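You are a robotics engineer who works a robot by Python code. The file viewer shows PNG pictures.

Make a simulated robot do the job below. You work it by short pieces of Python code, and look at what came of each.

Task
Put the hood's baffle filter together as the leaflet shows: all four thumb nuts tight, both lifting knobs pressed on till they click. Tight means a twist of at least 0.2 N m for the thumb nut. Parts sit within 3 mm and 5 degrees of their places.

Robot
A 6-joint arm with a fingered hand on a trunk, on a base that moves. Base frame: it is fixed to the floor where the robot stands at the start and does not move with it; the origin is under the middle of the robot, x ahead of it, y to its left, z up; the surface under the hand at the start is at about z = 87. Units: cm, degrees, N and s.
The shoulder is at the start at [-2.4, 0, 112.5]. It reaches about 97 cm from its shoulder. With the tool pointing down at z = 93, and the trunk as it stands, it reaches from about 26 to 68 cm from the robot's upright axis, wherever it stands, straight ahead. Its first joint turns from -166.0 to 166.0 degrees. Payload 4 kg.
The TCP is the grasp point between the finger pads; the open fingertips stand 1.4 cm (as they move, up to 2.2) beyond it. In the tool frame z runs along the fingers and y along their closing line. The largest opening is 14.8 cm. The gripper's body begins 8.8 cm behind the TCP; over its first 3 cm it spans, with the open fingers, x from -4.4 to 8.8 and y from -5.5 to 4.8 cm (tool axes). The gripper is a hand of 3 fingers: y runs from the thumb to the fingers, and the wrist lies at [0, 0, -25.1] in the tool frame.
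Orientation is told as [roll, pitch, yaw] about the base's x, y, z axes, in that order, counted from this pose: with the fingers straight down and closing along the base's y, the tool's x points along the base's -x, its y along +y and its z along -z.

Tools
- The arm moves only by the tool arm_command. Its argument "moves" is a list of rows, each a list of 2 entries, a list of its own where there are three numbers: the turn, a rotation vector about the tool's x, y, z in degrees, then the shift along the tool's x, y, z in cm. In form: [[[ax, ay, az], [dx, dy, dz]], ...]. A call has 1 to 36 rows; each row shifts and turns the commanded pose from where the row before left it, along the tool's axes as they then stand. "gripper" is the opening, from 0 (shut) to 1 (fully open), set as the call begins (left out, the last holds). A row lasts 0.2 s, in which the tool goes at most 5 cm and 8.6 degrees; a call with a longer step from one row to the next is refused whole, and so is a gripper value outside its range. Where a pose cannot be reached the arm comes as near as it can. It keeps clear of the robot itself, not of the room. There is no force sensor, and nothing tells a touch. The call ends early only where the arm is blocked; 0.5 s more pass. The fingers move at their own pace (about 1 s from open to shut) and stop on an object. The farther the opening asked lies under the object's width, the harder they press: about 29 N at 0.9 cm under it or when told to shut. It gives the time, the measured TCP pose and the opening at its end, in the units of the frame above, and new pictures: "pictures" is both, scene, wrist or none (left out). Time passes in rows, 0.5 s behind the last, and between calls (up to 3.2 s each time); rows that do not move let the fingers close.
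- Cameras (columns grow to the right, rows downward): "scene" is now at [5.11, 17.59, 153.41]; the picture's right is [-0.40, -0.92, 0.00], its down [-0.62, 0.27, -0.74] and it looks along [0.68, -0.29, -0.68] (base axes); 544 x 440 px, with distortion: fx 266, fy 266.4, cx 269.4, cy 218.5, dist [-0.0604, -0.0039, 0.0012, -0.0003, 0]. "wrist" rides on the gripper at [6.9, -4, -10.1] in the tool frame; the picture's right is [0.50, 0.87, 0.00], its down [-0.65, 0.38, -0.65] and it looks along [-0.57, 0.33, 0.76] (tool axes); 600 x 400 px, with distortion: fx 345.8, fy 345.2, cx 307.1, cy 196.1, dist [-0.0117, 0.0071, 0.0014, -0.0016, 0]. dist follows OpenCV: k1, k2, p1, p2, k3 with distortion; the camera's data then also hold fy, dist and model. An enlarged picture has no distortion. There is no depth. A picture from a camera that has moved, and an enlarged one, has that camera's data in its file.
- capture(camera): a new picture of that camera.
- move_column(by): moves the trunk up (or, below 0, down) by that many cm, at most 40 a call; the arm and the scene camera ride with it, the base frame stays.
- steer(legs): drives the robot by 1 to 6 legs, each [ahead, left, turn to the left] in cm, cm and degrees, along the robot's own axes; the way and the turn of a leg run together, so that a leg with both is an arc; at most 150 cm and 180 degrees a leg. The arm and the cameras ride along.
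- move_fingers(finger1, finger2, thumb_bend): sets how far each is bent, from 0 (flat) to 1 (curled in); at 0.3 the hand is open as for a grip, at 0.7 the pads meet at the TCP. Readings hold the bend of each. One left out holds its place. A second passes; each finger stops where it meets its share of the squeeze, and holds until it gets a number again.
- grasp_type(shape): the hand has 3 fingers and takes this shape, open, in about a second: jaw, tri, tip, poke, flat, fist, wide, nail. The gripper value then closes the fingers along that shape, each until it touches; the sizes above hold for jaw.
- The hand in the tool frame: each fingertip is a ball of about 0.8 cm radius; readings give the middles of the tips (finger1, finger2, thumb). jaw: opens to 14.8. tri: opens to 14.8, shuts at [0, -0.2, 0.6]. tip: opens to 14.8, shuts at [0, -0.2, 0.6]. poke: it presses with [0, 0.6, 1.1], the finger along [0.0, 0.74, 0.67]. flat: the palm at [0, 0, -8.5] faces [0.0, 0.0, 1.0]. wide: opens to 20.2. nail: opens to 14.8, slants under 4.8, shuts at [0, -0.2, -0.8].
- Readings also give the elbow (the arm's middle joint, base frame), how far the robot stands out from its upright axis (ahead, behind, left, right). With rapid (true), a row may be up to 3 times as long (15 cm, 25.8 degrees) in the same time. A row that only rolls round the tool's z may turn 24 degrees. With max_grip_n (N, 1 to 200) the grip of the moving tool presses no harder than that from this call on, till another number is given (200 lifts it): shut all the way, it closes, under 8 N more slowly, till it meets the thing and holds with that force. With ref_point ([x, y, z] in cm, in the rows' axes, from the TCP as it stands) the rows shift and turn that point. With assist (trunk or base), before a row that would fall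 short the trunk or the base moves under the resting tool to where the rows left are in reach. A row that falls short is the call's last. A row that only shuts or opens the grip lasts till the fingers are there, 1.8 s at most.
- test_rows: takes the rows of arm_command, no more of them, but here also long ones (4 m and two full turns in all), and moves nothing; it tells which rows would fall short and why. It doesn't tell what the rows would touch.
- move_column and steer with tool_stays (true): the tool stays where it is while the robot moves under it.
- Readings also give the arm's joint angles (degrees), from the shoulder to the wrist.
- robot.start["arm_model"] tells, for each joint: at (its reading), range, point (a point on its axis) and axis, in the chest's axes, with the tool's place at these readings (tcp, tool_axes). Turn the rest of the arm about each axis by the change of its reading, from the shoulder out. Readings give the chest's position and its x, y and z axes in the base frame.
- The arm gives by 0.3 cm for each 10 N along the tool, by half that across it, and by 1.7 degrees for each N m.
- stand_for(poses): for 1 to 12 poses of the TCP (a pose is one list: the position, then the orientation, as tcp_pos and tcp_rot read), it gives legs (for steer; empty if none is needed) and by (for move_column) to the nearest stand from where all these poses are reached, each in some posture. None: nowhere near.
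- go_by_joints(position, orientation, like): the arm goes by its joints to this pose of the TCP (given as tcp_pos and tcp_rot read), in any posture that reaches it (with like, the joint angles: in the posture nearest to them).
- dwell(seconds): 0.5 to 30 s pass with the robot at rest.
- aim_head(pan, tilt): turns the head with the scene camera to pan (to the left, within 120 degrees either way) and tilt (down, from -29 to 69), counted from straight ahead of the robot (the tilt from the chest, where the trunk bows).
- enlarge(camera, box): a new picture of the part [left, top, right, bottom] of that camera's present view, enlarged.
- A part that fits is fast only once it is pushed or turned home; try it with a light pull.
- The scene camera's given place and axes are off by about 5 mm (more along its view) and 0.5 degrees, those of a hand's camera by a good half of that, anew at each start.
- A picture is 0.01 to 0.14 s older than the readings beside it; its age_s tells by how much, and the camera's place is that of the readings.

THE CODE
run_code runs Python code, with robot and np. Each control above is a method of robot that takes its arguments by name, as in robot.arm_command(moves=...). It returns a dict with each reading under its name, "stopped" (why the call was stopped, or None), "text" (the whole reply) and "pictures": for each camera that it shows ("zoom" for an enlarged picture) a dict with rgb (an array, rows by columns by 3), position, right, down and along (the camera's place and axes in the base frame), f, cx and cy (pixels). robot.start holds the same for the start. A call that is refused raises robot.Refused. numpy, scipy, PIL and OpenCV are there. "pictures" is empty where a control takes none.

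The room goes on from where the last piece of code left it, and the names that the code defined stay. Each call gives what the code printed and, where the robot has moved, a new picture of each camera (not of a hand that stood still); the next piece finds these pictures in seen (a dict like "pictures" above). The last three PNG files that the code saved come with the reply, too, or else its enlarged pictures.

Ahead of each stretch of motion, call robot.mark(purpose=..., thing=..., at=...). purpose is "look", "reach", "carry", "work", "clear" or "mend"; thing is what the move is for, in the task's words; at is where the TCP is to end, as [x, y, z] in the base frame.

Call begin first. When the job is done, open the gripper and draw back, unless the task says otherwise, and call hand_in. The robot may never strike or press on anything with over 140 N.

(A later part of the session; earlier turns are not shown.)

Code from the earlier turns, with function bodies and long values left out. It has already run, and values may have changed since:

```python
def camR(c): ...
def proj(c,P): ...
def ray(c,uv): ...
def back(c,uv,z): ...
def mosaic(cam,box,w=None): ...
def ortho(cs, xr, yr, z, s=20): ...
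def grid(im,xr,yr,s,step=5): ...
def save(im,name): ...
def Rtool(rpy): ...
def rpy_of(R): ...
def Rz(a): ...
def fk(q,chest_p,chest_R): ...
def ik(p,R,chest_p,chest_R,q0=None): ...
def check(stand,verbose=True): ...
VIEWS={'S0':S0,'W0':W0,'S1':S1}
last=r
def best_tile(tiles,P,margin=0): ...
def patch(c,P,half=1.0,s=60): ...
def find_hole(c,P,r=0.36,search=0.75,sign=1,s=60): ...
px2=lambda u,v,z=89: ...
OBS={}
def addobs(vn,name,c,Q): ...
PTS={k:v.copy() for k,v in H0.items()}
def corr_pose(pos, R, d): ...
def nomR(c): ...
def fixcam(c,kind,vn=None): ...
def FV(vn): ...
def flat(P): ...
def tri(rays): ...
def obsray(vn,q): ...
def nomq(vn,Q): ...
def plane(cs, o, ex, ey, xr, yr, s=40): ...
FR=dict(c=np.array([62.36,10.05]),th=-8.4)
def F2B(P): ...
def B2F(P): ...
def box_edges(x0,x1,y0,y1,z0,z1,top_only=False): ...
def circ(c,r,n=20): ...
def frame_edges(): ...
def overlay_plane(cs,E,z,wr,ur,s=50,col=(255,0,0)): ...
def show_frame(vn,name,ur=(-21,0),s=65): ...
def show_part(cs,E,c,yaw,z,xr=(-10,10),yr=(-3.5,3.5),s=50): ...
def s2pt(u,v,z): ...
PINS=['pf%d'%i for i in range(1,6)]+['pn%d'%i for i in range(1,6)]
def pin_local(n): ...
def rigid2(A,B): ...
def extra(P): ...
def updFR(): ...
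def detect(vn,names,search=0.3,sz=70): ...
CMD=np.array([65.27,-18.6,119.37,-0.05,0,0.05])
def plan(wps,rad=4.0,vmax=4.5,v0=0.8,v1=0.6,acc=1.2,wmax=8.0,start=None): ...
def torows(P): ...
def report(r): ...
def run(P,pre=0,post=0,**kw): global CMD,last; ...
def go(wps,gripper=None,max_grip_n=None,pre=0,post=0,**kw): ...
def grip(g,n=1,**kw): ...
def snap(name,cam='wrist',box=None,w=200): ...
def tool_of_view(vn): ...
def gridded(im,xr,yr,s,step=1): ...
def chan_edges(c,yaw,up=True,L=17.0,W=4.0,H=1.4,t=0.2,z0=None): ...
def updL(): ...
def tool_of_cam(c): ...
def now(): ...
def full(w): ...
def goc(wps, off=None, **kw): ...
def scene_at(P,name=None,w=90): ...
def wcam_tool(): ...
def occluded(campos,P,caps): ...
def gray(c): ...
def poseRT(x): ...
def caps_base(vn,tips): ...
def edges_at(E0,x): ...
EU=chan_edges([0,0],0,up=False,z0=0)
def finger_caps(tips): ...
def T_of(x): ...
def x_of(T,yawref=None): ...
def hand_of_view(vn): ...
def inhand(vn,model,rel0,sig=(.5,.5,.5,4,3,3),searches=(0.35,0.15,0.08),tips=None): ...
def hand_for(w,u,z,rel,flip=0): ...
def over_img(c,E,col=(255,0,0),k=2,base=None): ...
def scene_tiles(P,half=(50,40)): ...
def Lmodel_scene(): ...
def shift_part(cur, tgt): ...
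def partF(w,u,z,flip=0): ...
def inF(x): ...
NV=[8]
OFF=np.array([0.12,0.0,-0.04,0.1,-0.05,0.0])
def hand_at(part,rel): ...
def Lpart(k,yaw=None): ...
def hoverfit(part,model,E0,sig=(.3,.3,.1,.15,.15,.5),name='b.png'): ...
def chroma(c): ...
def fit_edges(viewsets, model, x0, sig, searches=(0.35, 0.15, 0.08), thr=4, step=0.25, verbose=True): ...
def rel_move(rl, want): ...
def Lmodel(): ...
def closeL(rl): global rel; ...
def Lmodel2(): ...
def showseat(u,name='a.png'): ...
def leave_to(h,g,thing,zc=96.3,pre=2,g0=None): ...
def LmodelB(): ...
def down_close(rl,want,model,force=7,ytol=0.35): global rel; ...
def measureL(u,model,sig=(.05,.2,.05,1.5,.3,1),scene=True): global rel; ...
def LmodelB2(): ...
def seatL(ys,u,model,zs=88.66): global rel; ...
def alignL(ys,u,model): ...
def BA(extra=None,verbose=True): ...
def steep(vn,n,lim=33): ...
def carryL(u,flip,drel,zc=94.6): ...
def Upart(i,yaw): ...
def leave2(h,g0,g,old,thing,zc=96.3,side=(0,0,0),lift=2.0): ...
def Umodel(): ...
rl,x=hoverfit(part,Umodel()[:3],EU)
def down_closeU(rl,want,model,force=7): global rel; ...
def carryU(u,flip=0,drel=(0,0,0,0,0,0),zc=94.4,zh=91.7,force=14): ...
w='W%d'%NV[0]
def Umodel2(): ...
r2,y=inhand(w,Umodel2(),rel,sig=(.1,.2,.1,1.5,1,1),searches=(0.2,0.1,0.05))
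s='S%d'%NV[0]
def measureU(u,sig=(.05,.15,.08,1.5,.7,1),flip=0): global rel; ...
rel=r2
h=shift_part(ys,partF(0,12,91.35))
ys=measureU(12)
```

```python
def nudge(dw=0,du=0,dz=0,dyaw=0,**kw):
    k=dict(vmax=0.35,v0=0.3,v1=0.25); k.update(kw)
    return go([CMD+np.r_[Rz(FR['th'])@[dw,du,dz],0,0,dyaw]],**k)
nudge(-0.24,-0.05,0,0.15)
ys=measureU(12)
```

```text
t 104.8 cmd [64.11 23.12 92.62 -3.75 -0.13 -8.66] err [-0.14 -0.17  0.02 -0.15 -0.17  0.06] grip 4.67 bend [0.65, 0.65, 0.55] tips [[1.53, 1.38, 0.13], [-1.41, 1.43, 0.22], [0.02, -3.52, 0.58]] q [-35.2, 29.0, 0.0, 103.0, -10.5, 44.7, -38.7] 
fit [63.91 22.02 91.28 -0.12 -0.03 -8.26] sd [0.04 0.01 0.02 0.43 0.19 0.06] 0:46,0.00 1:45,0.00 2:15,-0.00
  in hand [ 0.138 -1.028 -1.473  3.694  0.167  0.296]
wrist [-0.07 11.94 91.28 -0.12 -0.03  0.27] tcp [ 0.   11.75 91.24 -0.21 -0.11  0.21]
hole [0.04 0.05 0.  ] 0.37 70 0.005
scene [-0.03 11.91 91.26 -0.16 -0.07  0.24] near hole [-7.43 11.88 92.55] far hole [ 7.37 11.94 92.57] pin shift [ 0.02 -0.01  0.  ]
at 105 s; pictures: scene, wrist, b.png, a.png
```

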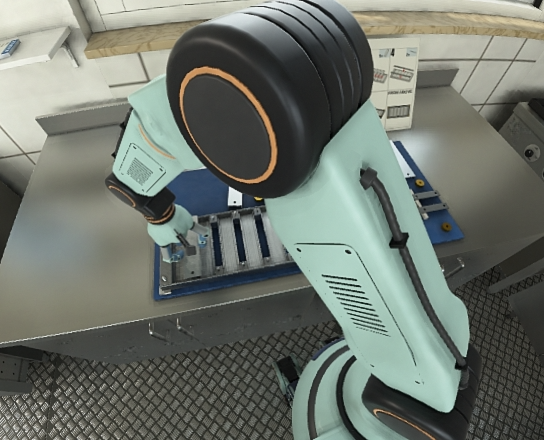

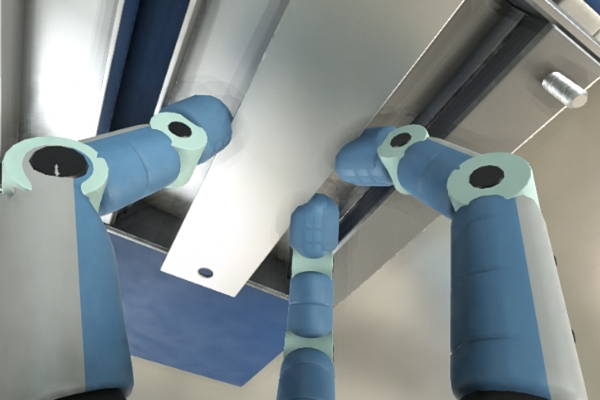

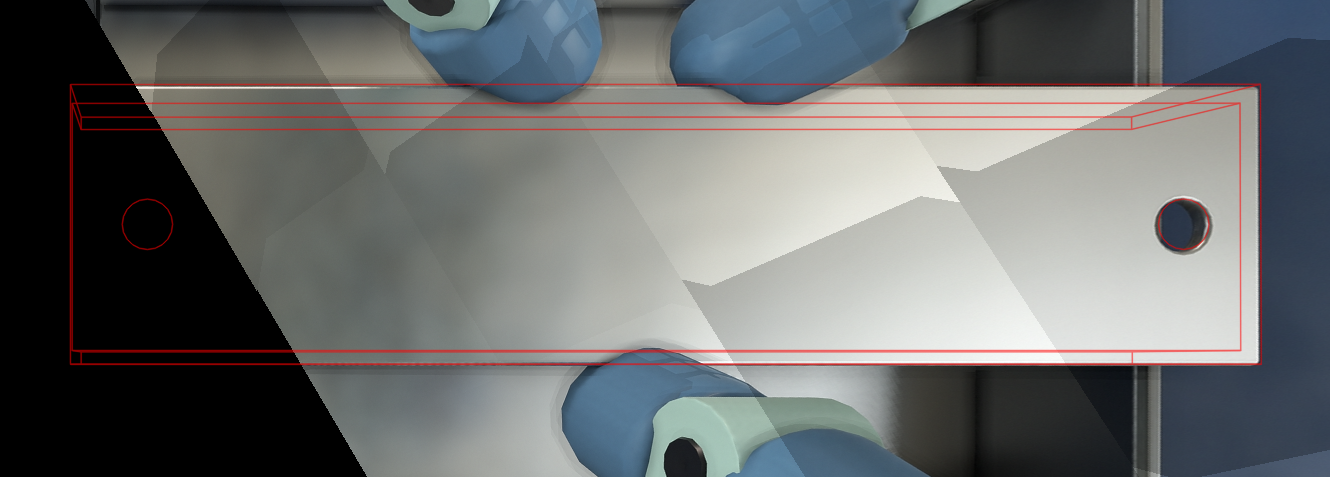

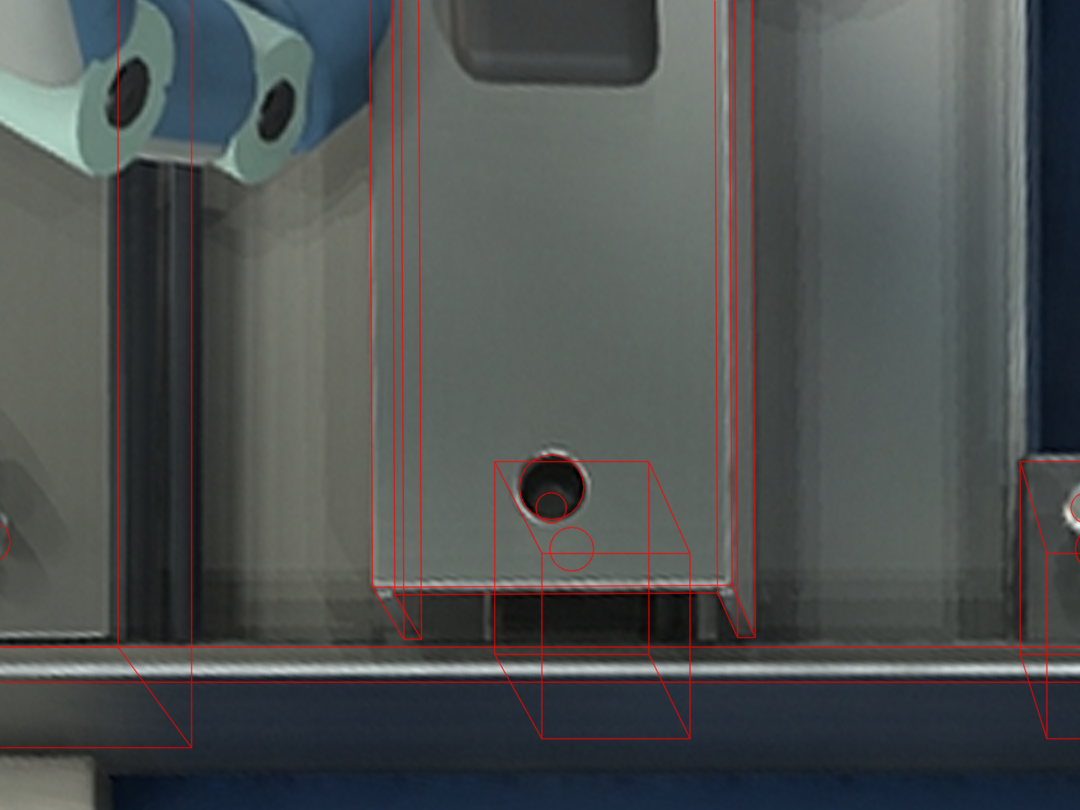

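```python
c0=CMD.copy(); d=np.r_[Rz(FR['th'])@[0.02,0.07,0],0,0,-0.1]
go([c0+d+[0,0,-0.15,0,0,0],c0+d+[0,0,-0.8,0,0,0]],vmax=0.25,v0=0.2,v1=0.2,rad=0.1)
ys=measureU(12,sig=(.1,.15,.15,2,1.5,1))
```

```text
t 106.0 cmd [64.14 23.19 91.82 -3.75 -0.13 -8.76] err [-0.19 -0.05  0.02 -0.15 -0.17  0.16] grip 4.67 bend [0.65, 0.65, 0.55] tips [[1.53, 1.38, 0.13], [-1.41, 1.43, 0.22], [0.02, -3.52, 0.58]] q [-35.2, 30.0, 0.0, 102.9, -10.7, 43.8, -38.5] 
fit [64.05 22.07 90.48 -0.16  0.05 -8.19] sd [0.05 0.01 0.03 0.46 0.23 0.07] 0:47,0.00 1:45,0.00 2:15,0.00
  in hand [ 0.143 -1.045 -1.465  3.731  0.312  0.355]
wrist [ 0.07 12.02 90.48 -0.16  0.05  0.34] tcp [-0.04 11.92 90.45 -0.17  0.04  0.26]
hole [-0.16 -0.35  0.  ] 0.37 20 0.07
scene [-0.12 11.6  90.46 -0.16  0.04  0.3 ] near hole [-7.52 11.56 91.77] far hole [ 7.28 11.64 91.76] pin shift [ 0.03 -0.   -0.  ]
at 106 s; pictures: scene, wrist, b.png, a.png
```

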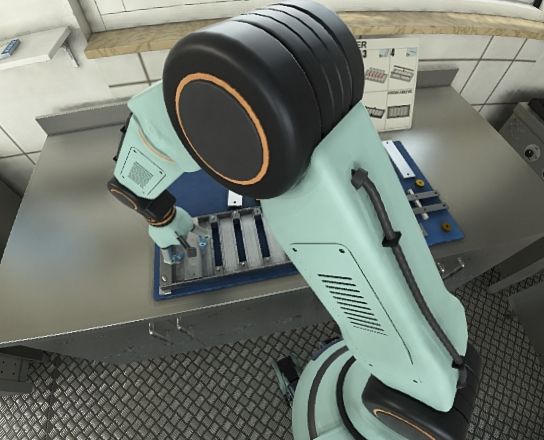

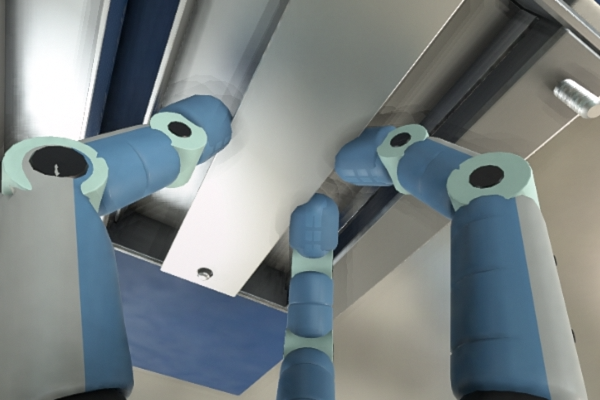

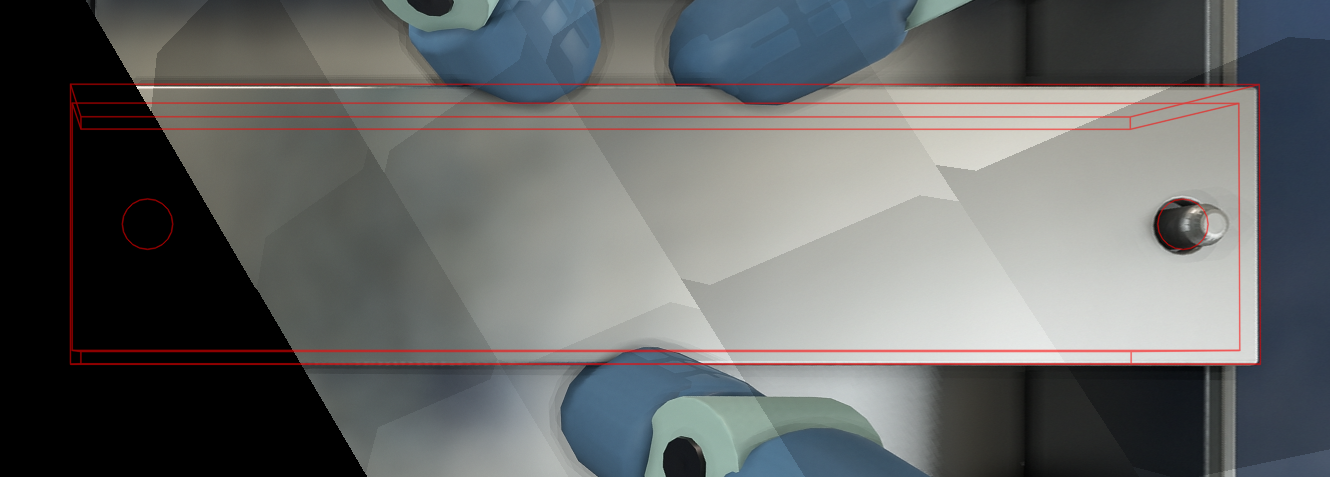

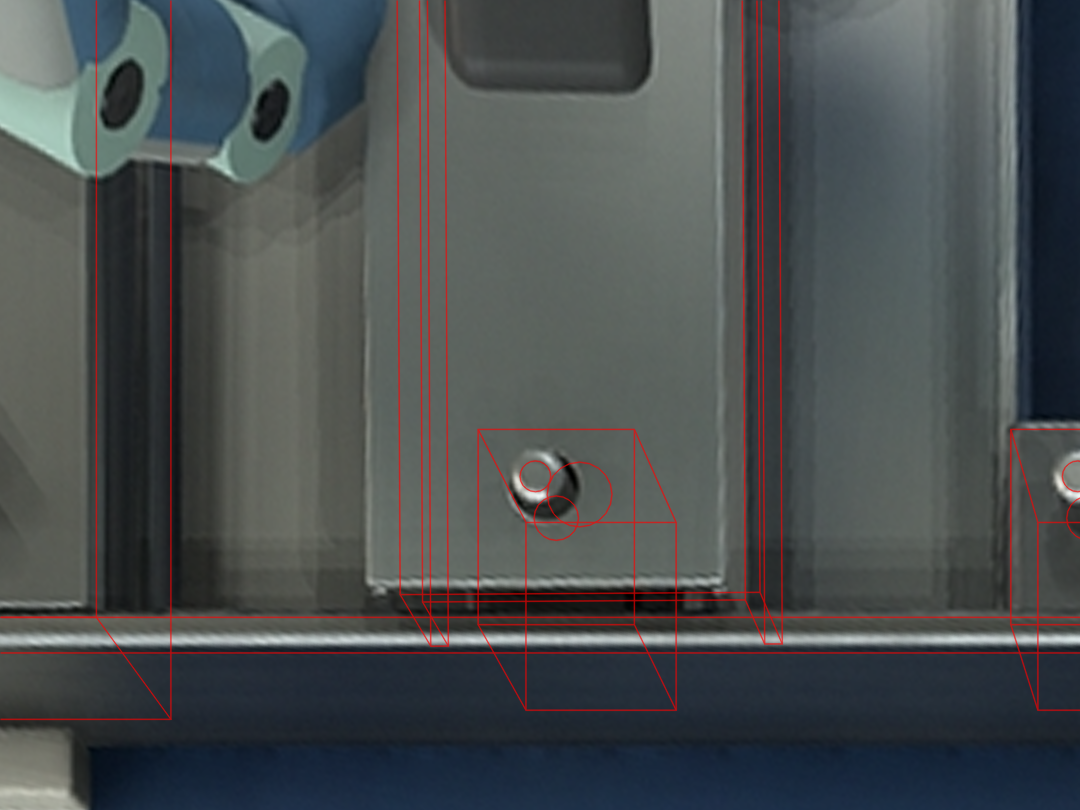

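```python
nudge(dz=-0.62,v1=0.15)
def showU(u,name='a.png',z=89.87):
    save(overlay_plane([fixcam(c,'S','S2') for c in scene_tiles(F2B([0,u,91]),(44,46))],np.vstack([frame_edges(),edges_at(EU,partF(0,u,z))]),91.25,(-10,10),(u-8,u+8),50),name)
part=Upart(1,-18); RH=np.array([0,-1.05,-3.3,0,0,0]); h=hand_at(part,RH)+OFF; print(h)
leave2(h,0.43,0.5,'upper baffle','second upper baffle')
rl,x=hoverfit(part,Umodel()[:3],EU)
showU(12)
```

```text
t 106.6 cmd [64.14 23.19 91.2  -3.75 -0.13 -8.76] err [-0.   -0.02  0.1  -0.15 -0.17  0.16] grip 4.67 bend [0.65, 0.65, 0.55] tips [[1.53, 1.38, 0.13], [-1.41, 1.43, 0.22], [0.02, -3.52, 0.58]] q [-35.1, 30.6, 0.0, 103.0, -10.8, 43.2, -38.3] 
[ 82.276   6.489  91.609   0.1    -0.05  -18.55 ]
t 107.9 cmd [64.14 23.19 91.2  -3.75 -0.13 -8.76] err [-0.14 -0.08 -0.   -0.15 -0.17  0.16] grip 6.4 bend [0.53, 0.53, 0.52] tips [[3.38, 2.0, 0.6], [-3.37, 1.98, 0.69], [-0.02, -4.0, 0.59]] q [-35.1, 30.7, 0.0, 103.0, -10.8, 43.1, -38.3] 
t 108.8 cmd [64.14 23.19 93.2  -3.75 -0.13 -8.76] err [-0.07 -0.16  0.02 -0.15 -0.17  0.16] grip 6.41 bend [0.53, 0.53, 0.52] tips [[3.38, 2.0, 0.6], [-3.37, 1.98, 0.69], [-0.02, -4.0, 0.59]] q [-35.3, 28.6, 0.0, 102.7, -10.4, 45.4, -38.8] 
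t 111.2 cmd [ 82.28   6.49  91.61   0.1   -0.05 -18.55] err [-0.09 -0.13 -0.15  0.1   0.15  0.15] grip 7.39 bend [0.5, 0.5, 0.5] tips [[3.9, 2.21, 0.58], [-3.85, 2.15, 0.58], [-0.01, -4.49, 0.63]] q [-9.9, 41.4, 0.0, 78.1, -1.4, 53.1, -60.8] 
fit [ 81.81   5.47  88.33  -0.    -0.05 -18.55] sd [0.28 0.1  0.02 0.15 0.13 0.06] 0:57,-0.00 1:50,-0.00
  part-expected [-0.01 -0.02 -0.02 -0.   -0.05 -0.  ] rel [ 0.04 -1.08 -3.13 -0.17 -0.24 -0.16]
at 111 s; pictures: scene, wrist, b.png, a.png
```

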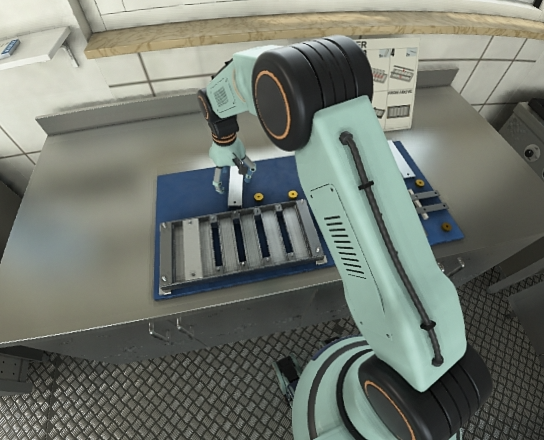

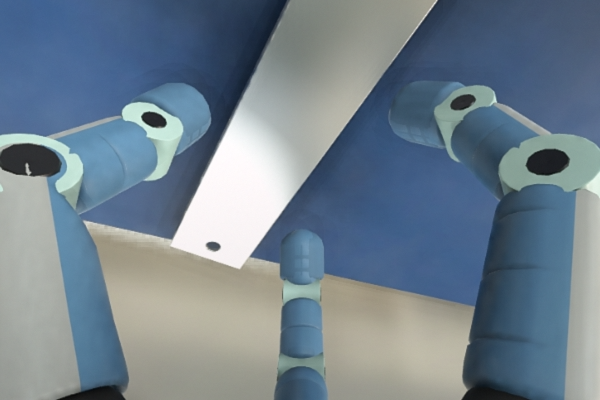

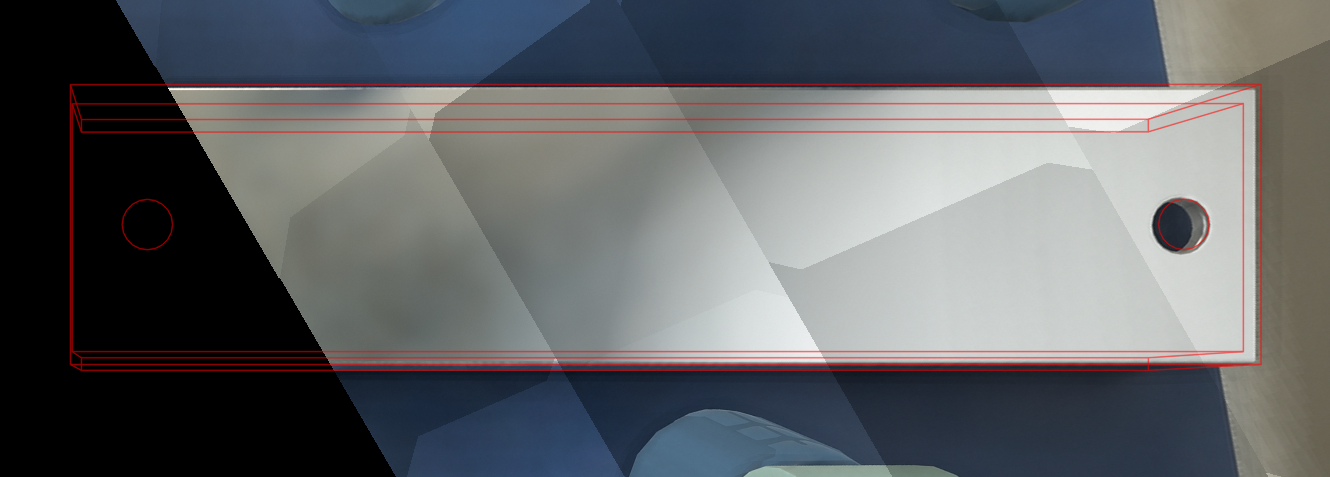

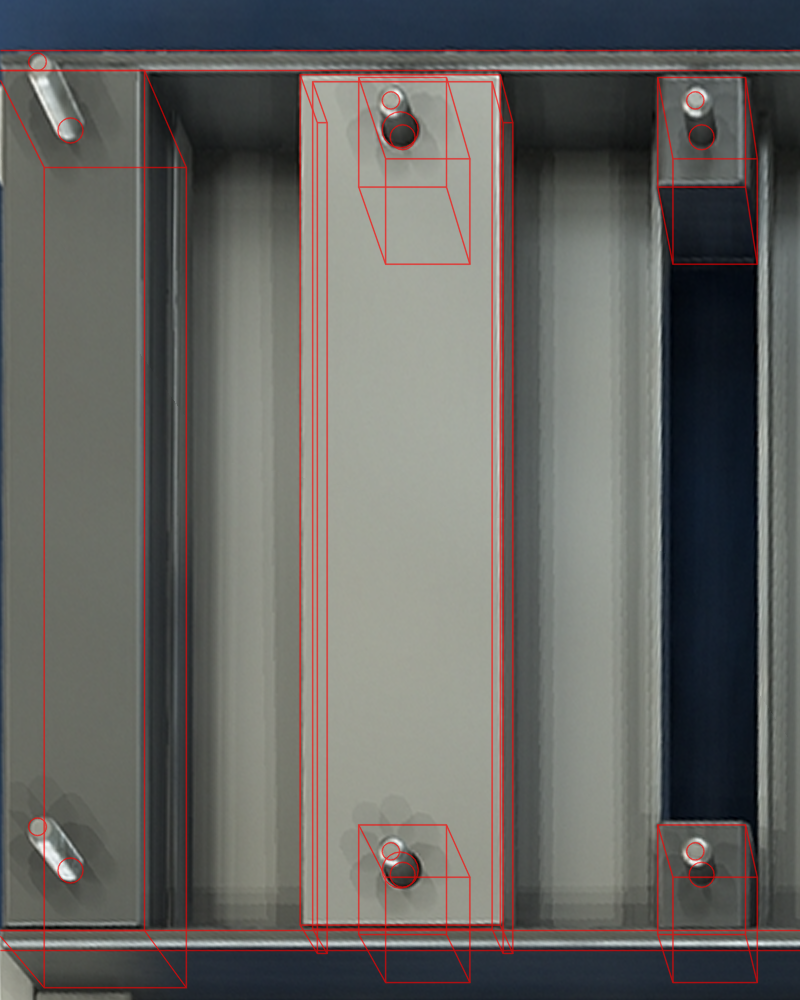

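```python
UM=Umodel()[:2]+[Umodel2()[2]]
def down_closeU(rl,want,model=UM,g=0.325,force=12):
    global rel
    h=rel_move(rl,want); print(h-CMD); assert -2.1<h[2]-CMD[2]<-1.2 and np.abs(h-CMD)[:2].max()<0.5
    c0=CMD.copy(); m=h.copy(); m[2]=c0[2]-0.4
    go([m,h],vmax=0.55,v0=0.35,v1=0.2,rad=0.15)
    NV[0]+=1; w='W%d'%NV[0]; snap(w,w=150); r2,y=inhand(w,model,want,sig=(.3,.3,.15,.3,.3,1),searches=(0.3,0.12,0.05))
    assert abs(r2[1]-want[1])<0.3 and abs(r2[5])<1.5 and abs(r2[0]-want[0])<0.5 and abs(r2[2]-want[2])<0.17,'moved?'
    run(np.array([CMD]),pre=1,gripper=g,max_grip_n=force)
    NV[0]+=1; w='W%d'%NV[0]; snap(w,w=150); rel,y=inhand(w,model,r2,sig=(.1,.3,.06,.4,.3,2),searches=(0.3,0.12,0.05))
    save(show_part(FV(w),edges_at(EU,y),y[:2],y[5],y[2]+1.4,s=70,xr=(-9.5,9.5),yr=(-3.6,3.2)),'b.png')
rl,x=hoverfit(part,UM,EU)
down_closeU(rl,np.array([0,-1.0,-1.5,0,0,0]))
```

```text
fit [ 81.77   5.48  88.33  -0.    -0.05 -18.55] sd [0.03 0.01 0.02 0.14 0.13 0.06] 0:57,-0.00 1:50,-0.00 2:15,-0.00
  part-expected [-0.05 -0.01 -0.02 -0.   -0.05 -0.  ] rel [-0.01 -1.07 -3.13 -0.17 -0.24 -0.16]
[-0.031 -0.061 -1.632 -0.17  -0.239 -0.164]
t 112.3 cmd [ 82.24   6.43  89.98  -0.07  -0.29 -18.71] err [ 0.02 -0.16  0.04  0.27 -0.11 -0.19] grip 7.39 bend [0.5, 0.5, 0.5] tips [[3.9, 2.21, 0.58], [-3.85, 2.15, 0.58], [-0.01, -4.49, 0.63]] q [-9.9, 42.4, 0.0, 78.9, -1.8, 50.8, -60.1] 
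fit [ 81.75   5.5   88.35  -0.04  -0.29 -18.64] sd [0.05 0.01 0.02 0.26 0.19 0.07] 0:58,0.00 1:50,0.00 2:15,0.00
  in hand [-0.102 -0.974 -1.611 -0.069  0.102  0.254]
t 113.4 cmd [ 82.24   6.43  89.98  -0.07  -0.29 -18.71] err [ 0.02 -0.15  0.05  0.27 -0.21 -0.19] grip 4.97 bend [0.62, 0.62, 0.55] tips [[2.04, 1.62, 0.32], [-1.92, 1.67, 0.34], [0.02, -3.53, 0.68]] q [-9.9, 42.4, 0.0, 78.9, -1.8, 50.7, -60.1] 
fit [ 81.67   5.49  88.5    0.5   -0.28 -18.72] sd [0.05 0.02 0.02 0.37 0.19 0.08] 0:40,0.00 1:40,0.00 2:14,-0.01
  in hand [-0.171 -1.016 -1.474  0.467  0.13   0.18 ]
at 113 s; pictures: scene, wrist, b.png
```

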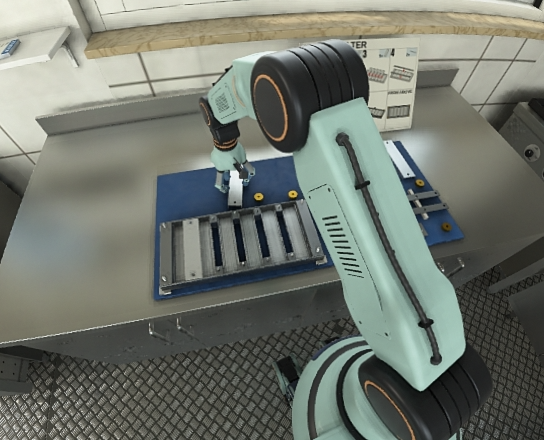

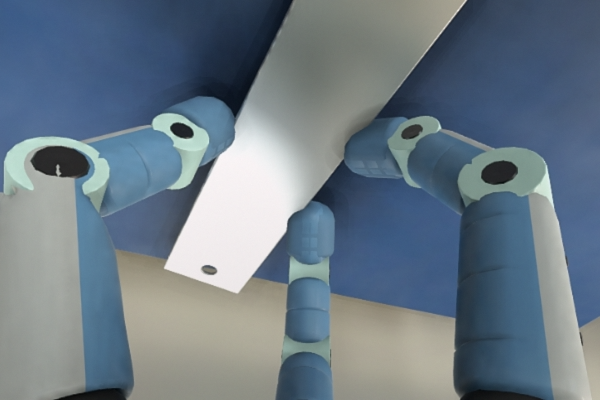

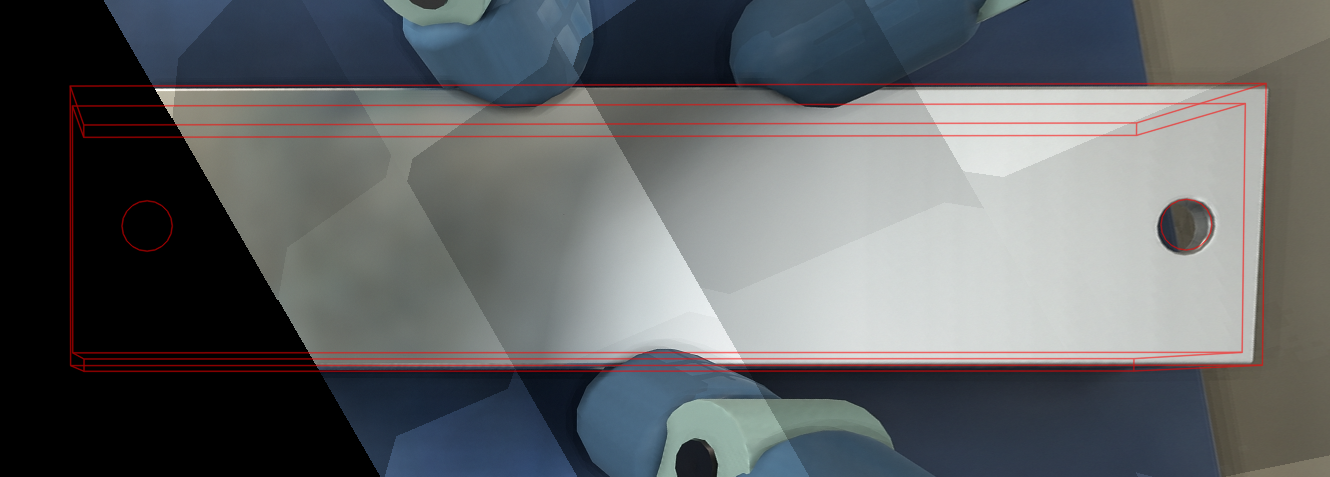

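```python
w='W%d'%NV[0]
rel,y=inhand(w,Umodel2(),rel,sig=(.1,.2,.1,3,.7,1),searches=(0.2,0.1,0.05))
rel=carryU(6,force=12,zh=91.6)
ys=measureU(6,sig=(.1,.15,.1,2,1,1))
```

```text
fit [ 81.82   5.46  88.44   1.21   0.24 -18.46] sd [0.07 0.02 0.04 0.79 0.24 0.09] 0:48,-0.00 1:46,-0.00 2:15,0.01
  in hand [-0.02  -0.986 -1.53   1.178  0.646  0.435]
t 116.1 cmd [63.37 17.13 93.07 -1.07 -0.7  -8.95] err [-0.15 -0.09  0.04  0.07  0.    0.25] grip 4.87 bend [0.59, 0.59, 0.56] tips [[2.33, 1.69, 0.52], [-2.33, 1.67, 0.48], [0.02, -3.53, 0.68]] q [-28.6, 23.0, 0.0, 112.7, -7.9, 38.0, -46.6] 
fit [63.06 16.24 91.32 -0.7  -0.33 -8.59] sd [0.05 0.01 0.03 0.49 0.21 0.07] 0:46,-0.00 1:46,-0.00 2:15,0.00
  in hand [-0.003 -0.921 -1.749  0.365  0.325  0.162]
wrist [-0.04  6.11 91.32 -0.7  -0.33 -0.06] tcp [ 0.01  5.97 91.38 -0.64 -0.37 -0.01]
hole [0.04 0.03 0.  ] 0.37 74 0.01
scene [ 0.01  6.08 91.35 -0.67 -0.35 -0.04] near hole [-7.4  6.1 92.6] far hole [ 7.4   6.09 92.69] pin shift [ 0.01 -0.01  0.  ]
at 116 s; pictures: scene, wrist, b.png, a.png
```

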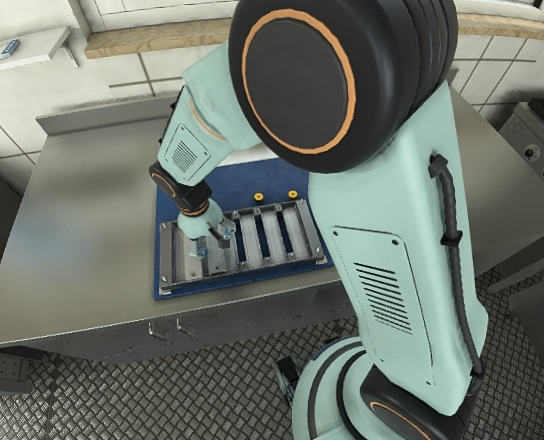

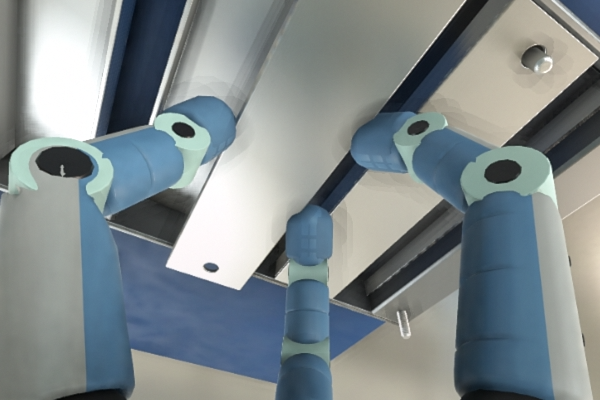

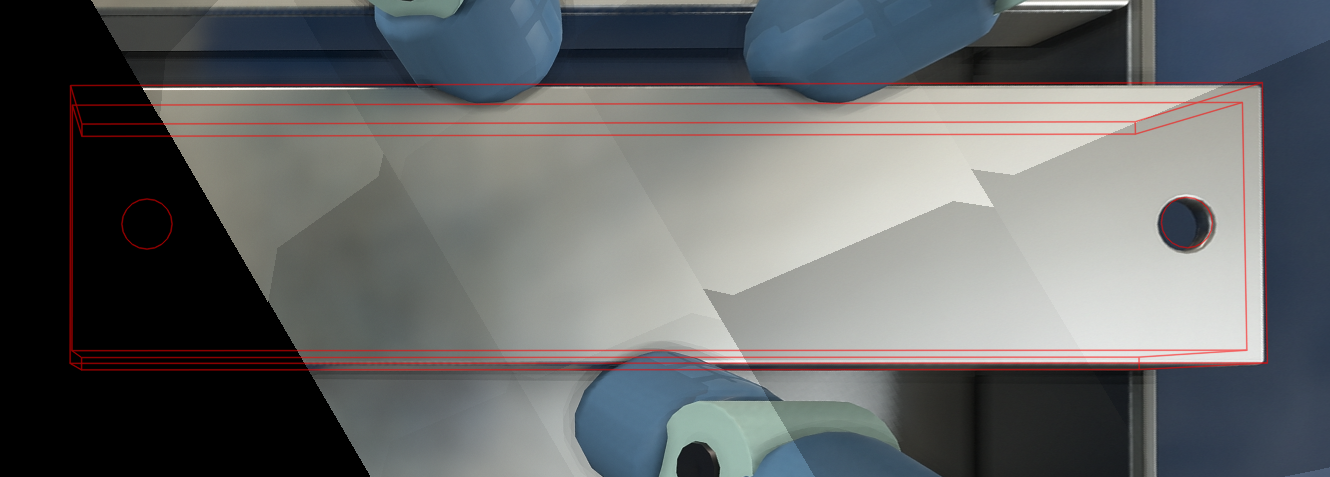

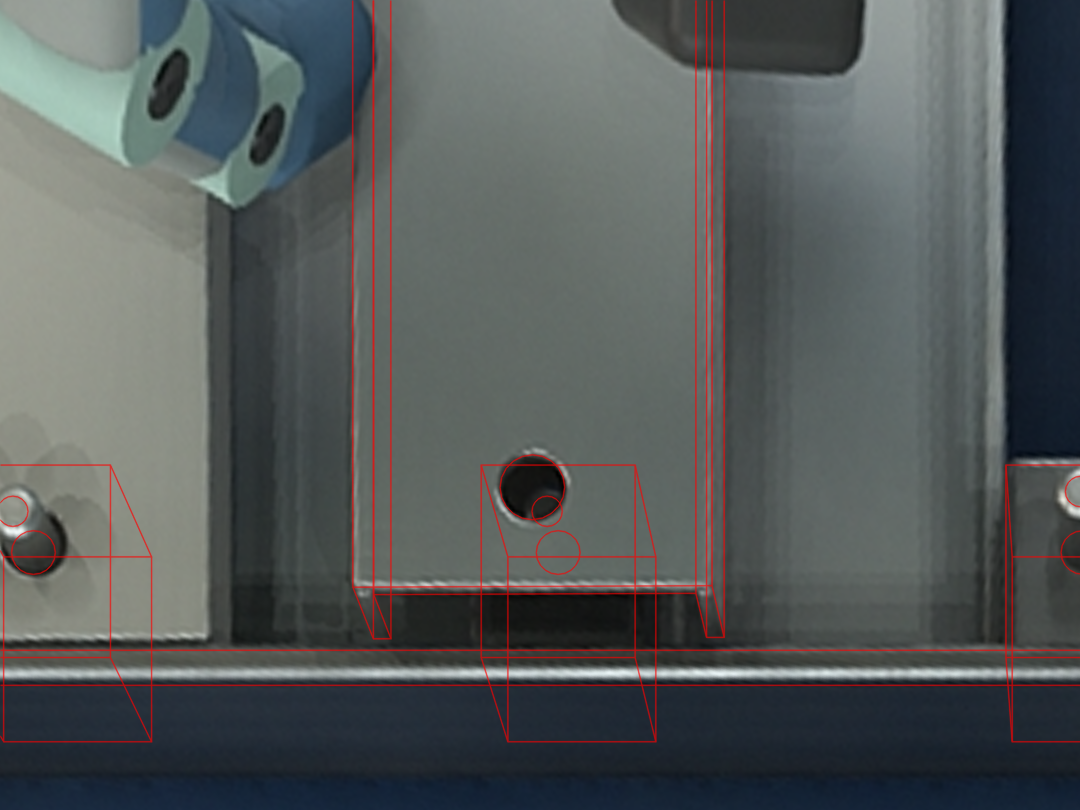

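```python
def enterU(ys,u,zto=90.5):
    global rel
    f=inF(ys); c0=CMD.copy(); d=np.r_[Rz(FR['th'])@[-f[0]*0.8,(u-f[1])*0.8,0],0,0,-f[5]*0.5]
    assert abs(f[0])<0.2 and abs(f[1]-u)<0.2 and abs(f[5])<0.5
    go([c0+d+[0,0,-0.1,0,0,0],c0+d+[0,0,zto-f[2],0,0,0]],vmax=0.25,v0=0.2,v1=0.2,rad=0.1)
    NV[0]+=1; w='W%d'%NV[0]; snap(w,w=150); r0=rel.copy(); rel,y=inhand(w,Umodel2(),rel,sig=(.1,.15,.15,2,1.5,1),searches=(0.2,0.1,0.05)); print(inF(y).round(2),'slip',(rel-r0).round(2))
    a=show_part(FV(w),None,y[:2],y[5],y[2]+1.4,s=100,xr=(4,10),yr=(-3,3))
    b=overlay_plane([fixcam(c,'S','S2') for c in scene_tiles(F2B([-7,u,91]),(44,30))],None,y[2]+1.4,(-10,-4),(u-3,u+3),100)
    save(np.hstack([a[:600,:600],b[:600,:600]]),'c.png'); return y,rel-r0
y,sl=enterU(ys,6)
```

```text
t 117.4 cmd [63.36 17.07 92.22 -1.07 -0.7  -8.93] err [ 0.03 -0.2  -0.07  0.07  0.    0.23] grip 4.88 bend [0.6, 0.6, 0.56] tips [[2.19, 1.7, 0.39], [-2.17, 1.69, 0.45], [0.02, -3.53, 0.68]] q [-28.4, 24.0, 0.0, 112.8, -8.0, 36.8, -46.6] 
fit [63.24 16.11 90.51  0.01 -0.33 -8.63] sd [0.05 0.01 0.03 0.46 0.21 0.07] 0:46,0.00 1:46,0.00 2:15,0.00
  in hand [ 0.01  -0.899 -1.784  1.117  0.238  0.202]
[ 0.15  6.   90.51  0.01 -0.33 -0.1 ] slip [ 0.01  0.02 -0.03  0.75 -0.09  0.04]
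at 117 s; pictures: scene, wrist, c.png
```

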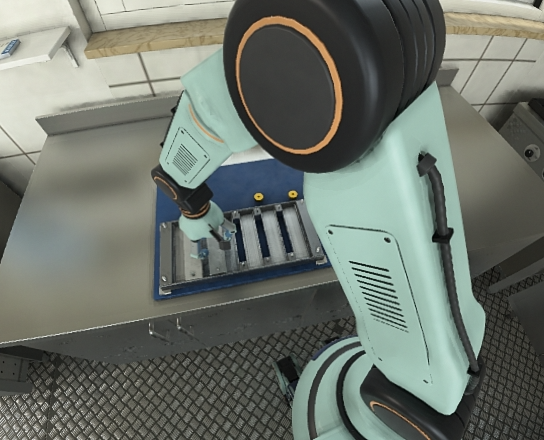

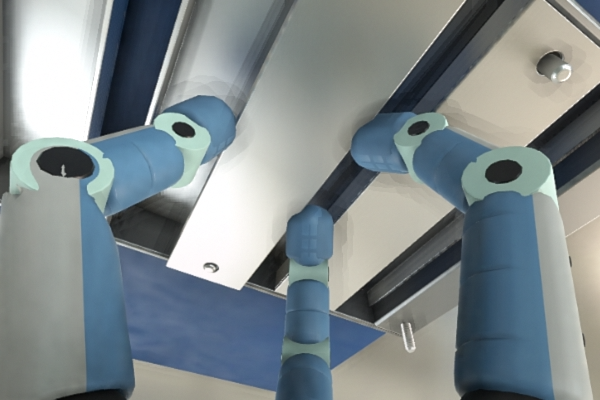

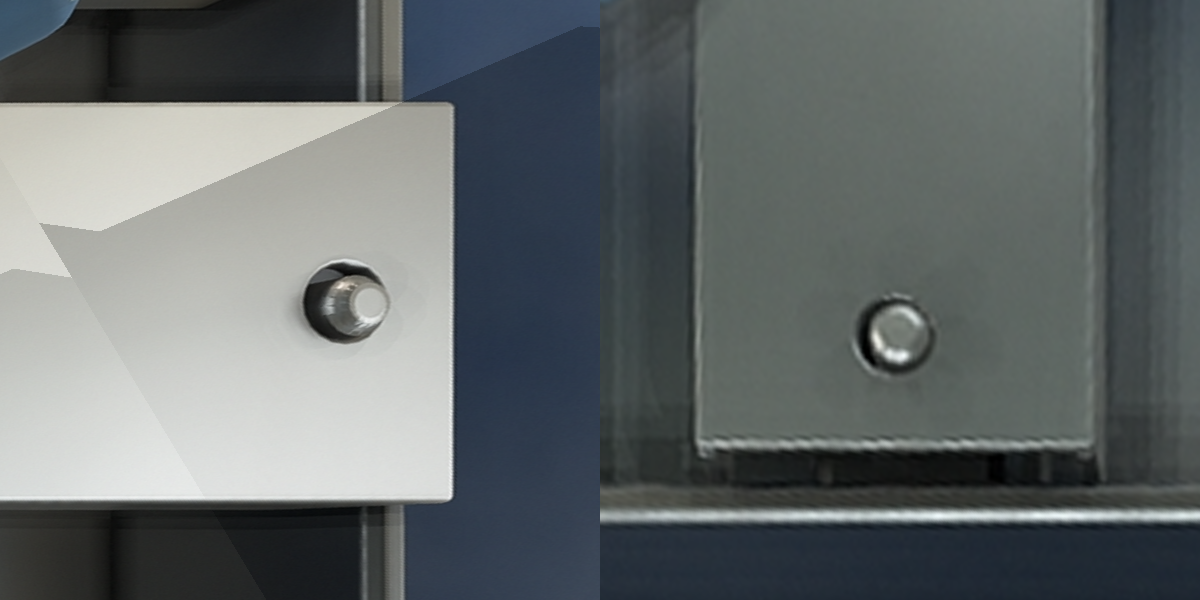

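```python
def seat_and_next(y,i,yaw,thing,uprev):
    global part,rl
    nudge(dz=89.87-y[2],v1=0.15)
    part=Upart(i,yaw); h=hand_at(part,np.array([0,-1.05,-3.3,0,0,0]))+OFF
    leave2(h,0.425,0.5,'upper baffle',thing,side=Rz(FR['th'])@[0,-0.08,0])
    rl,x=hoverfit(part,UM,EU); showU(uprev)
seat_and_next(y,3,-98,'third upper baffle',6)
```

```text
t 118.3 cmd [63.36 17.07 91.58 -1.07 -0.7  -8.93] err [-0.08 -0.13  0.08  0.07  0.    0.23] grip 4.88 bend [0.6, 0.6, 0.56] tips [[2.19, 1.7, 0.39], [-2.17, 1.69, 0.45], [0.02, -3.53, 0.68]] q [-28.3, 24.6, 0.0, 112.9, -8.2, 36.0, -46.4] 
t 119.6 cmd [63.36 17.07 91.58 -1.07 -0.7  -8.93] err [-0.09 -0.13  0.09  0.07  0.    0.23] grip 6.29 bend [0.53, 0.53, 0.53] tips [[3.35, 2.0, 0.57], [-3.34, 2.01, 0.6], [0.03, -4.01, 0.58]] q [-28.3, 24.6, 0.0, 112.9, -8.2, 36.0, -46.5] 
t 120.7 cmd [63.34 16.99 93.58 -1.07 -0.7  -8.93] err [-0.26 -0.06  0.09  0.07  0.    0.23] grip 6.33 bend [0.53, 0.53, 0.53] tips [[3.35, 2.0, 0.57], [-3.43, 1.92, 0.6], [0.03, -4.01, 0.58]] q [-28.5, 22.3, 0.0, 112.8, -7.8, 38.5, -46.8] 
t 124.4 cmd [ 74.6  -26.73  91.61   0.1   -0.05 -97.88] err [-0.07  0.08 -0.28 -0.1  -0.05  0.18] grip 7.33 bend [0.51, 0.5, 0.5] tips [[3.81, 2.19, 0.66], [-3.88, 2.23, 0.59], [-0.03, -4.48, 0.61]] q [24.0, 36.9, 0.0, 88.6, 4.2, 47.7, -18.8] 
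fit [ 73.38 -26.6   88.32  -0.01   0.01 -97.89] sd [0.01 0.03 0.02 0.14 0.13 0.05] 0:62,0.00 1:51,-0.00 2:15,0.00
  part-expected [-0.06 -0.02 -0.03 -0.01  0.01 -0.01] rel [ 0.08 -1.   -3.01  0.06 -0.1  -0.13]
at 124 s; pictures: scene, wrist, b.png, a.png
```

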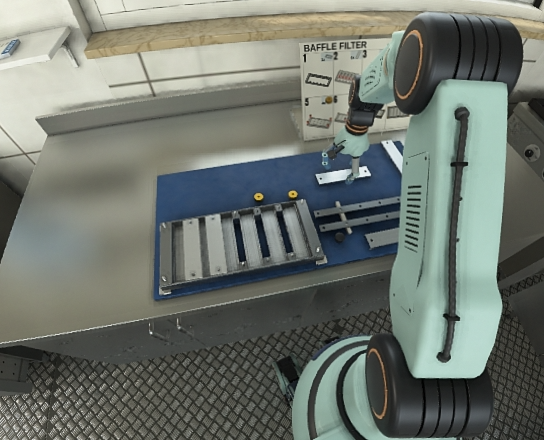

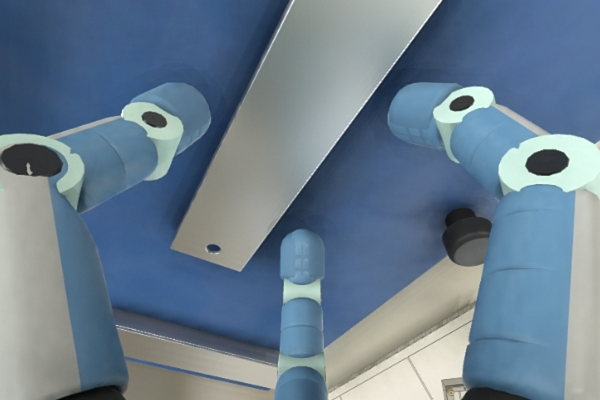

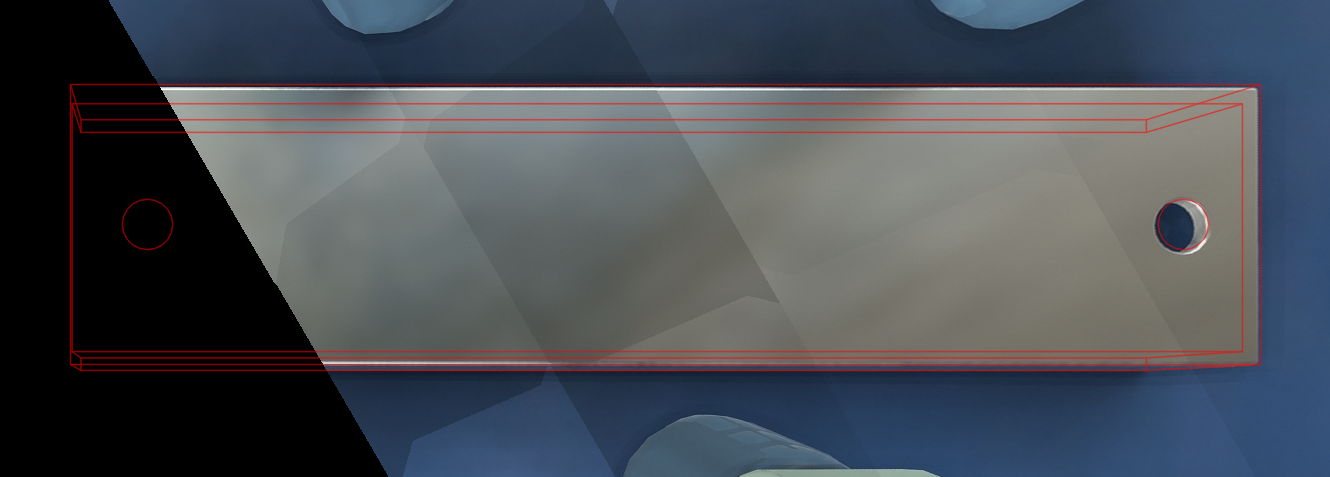

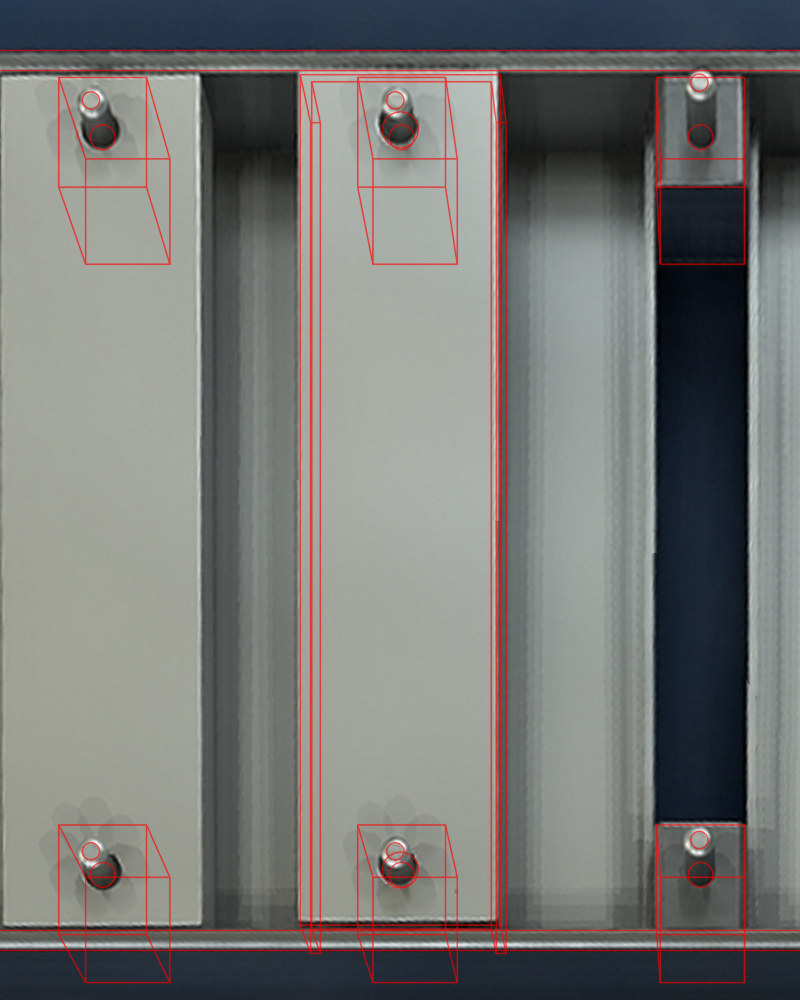

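```python
down_closeU(rl,np.array([0,-1.0,-1.42,0,0,0]),g=0,force=7.5)
assert abs(rel[2]+1.47)<0.15
rel=carryU(0,force=10,zh=92.0,drel=(0,0,0.05,1.5,0,0),zc=94.8)
ys=measureU(0,sig=(.1,.15,.1,3,1,1))
```

```text
[-0.013 -0.079 -1.591  0.062 -0.096 -0.131]
t 125.4 cmd [ 74.59 -26.81  90.02   0.16  -0.15 -98.01] err [-0.06  0.07  0.04 -0.16  0.05  0.31] grip 7.33 bend [0.51, 0.5, 0.5] tips [[3.81, 2.19, 0.66], [-3.88, 2.23, 0.59], [-0.03, -4.48, 0.61]] q [24.1, 38.2, 0.0, 88.7, 4.3, 46.2, -19.1] 
fit [ 73.24 -26.31  88.67  -0.01   0.69 -97.56] sd [0.01 0.06 0.03 0.26 0.21 0.09] 0:62,-0.00 1:53,-0.00 2:15,-0.00
  in hand [-0.195 -1.055 -1.454  0.043  0.575  0.213]
t 126.7 cmd [ 74.59 -26.81  90.02   0.16  -0.15 -98.01] err [-0.04  0.07  0.05 -0.16  0.05  0.31] grip 5.23 bend [0.57, 0.55, 0.55] tips [[2.76, 1.74, 0.62], [-3.04, 1.86, 0.59], [-0.01, -3.69, 0.57]] q [24.1, 38.2, 0.0, 88.7, 4.3, 46.2, -19.1] 
fit [ 73.21 -26.45  88.64   0.02   1.01 -97.46] sd [0.01 0.05 0.02 0.31 0.2  0.08] 0:53,-0.00 1:45,-0.01 2:15,0.00
  in hand [-0.04  -1.075 -1.494  0.061  0.899  0.319]
t 130.6 cmd [62.51 11.29 93.37 -1.46 -0.96 -8.82] err [-0.22 -0.09 -0.25 -0.14 -0.14 -0.08] grip 4.81 bend [0.63, 0.61, 0.55] tips [[1.77, 1.26, 0.35], [-2.13, 1.28, 0.36], [-0.01, -3.69, 0.57]] q [-22.6, 19.0, 0.0, 119.3, -8.5, 34.8, -51.6] 
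fit [62.09 10.37 91.73  0.9   0.6  -8.73] sd [0.1  0.05 0.07 2.05 0.53 0.09] 0:9,0.01 1:38,0.00
  in hand [-0.036 -1.125 -1.43   2.48   1.604  0.213]
wrist [-0.14  0.16 91.73  0.9   0.6  -0.2 ] tcp [-0.08 -0.16 91.72  0.88  0.51 -0.2 ]
hole [ 0.45 -0.16  0.  ] 0.46 26 0.07
scene [ 0.35 -0.08 91.72  0.89  0.55 -0.2 ] near hole [-7.03 -0.08 93.1 ] far hole [ 7.77 -0.13 92.95] pin shift [ 0.   -0.01  0.  ]
at 131 s; pictures: scene, wrist, b.png, a.png
```

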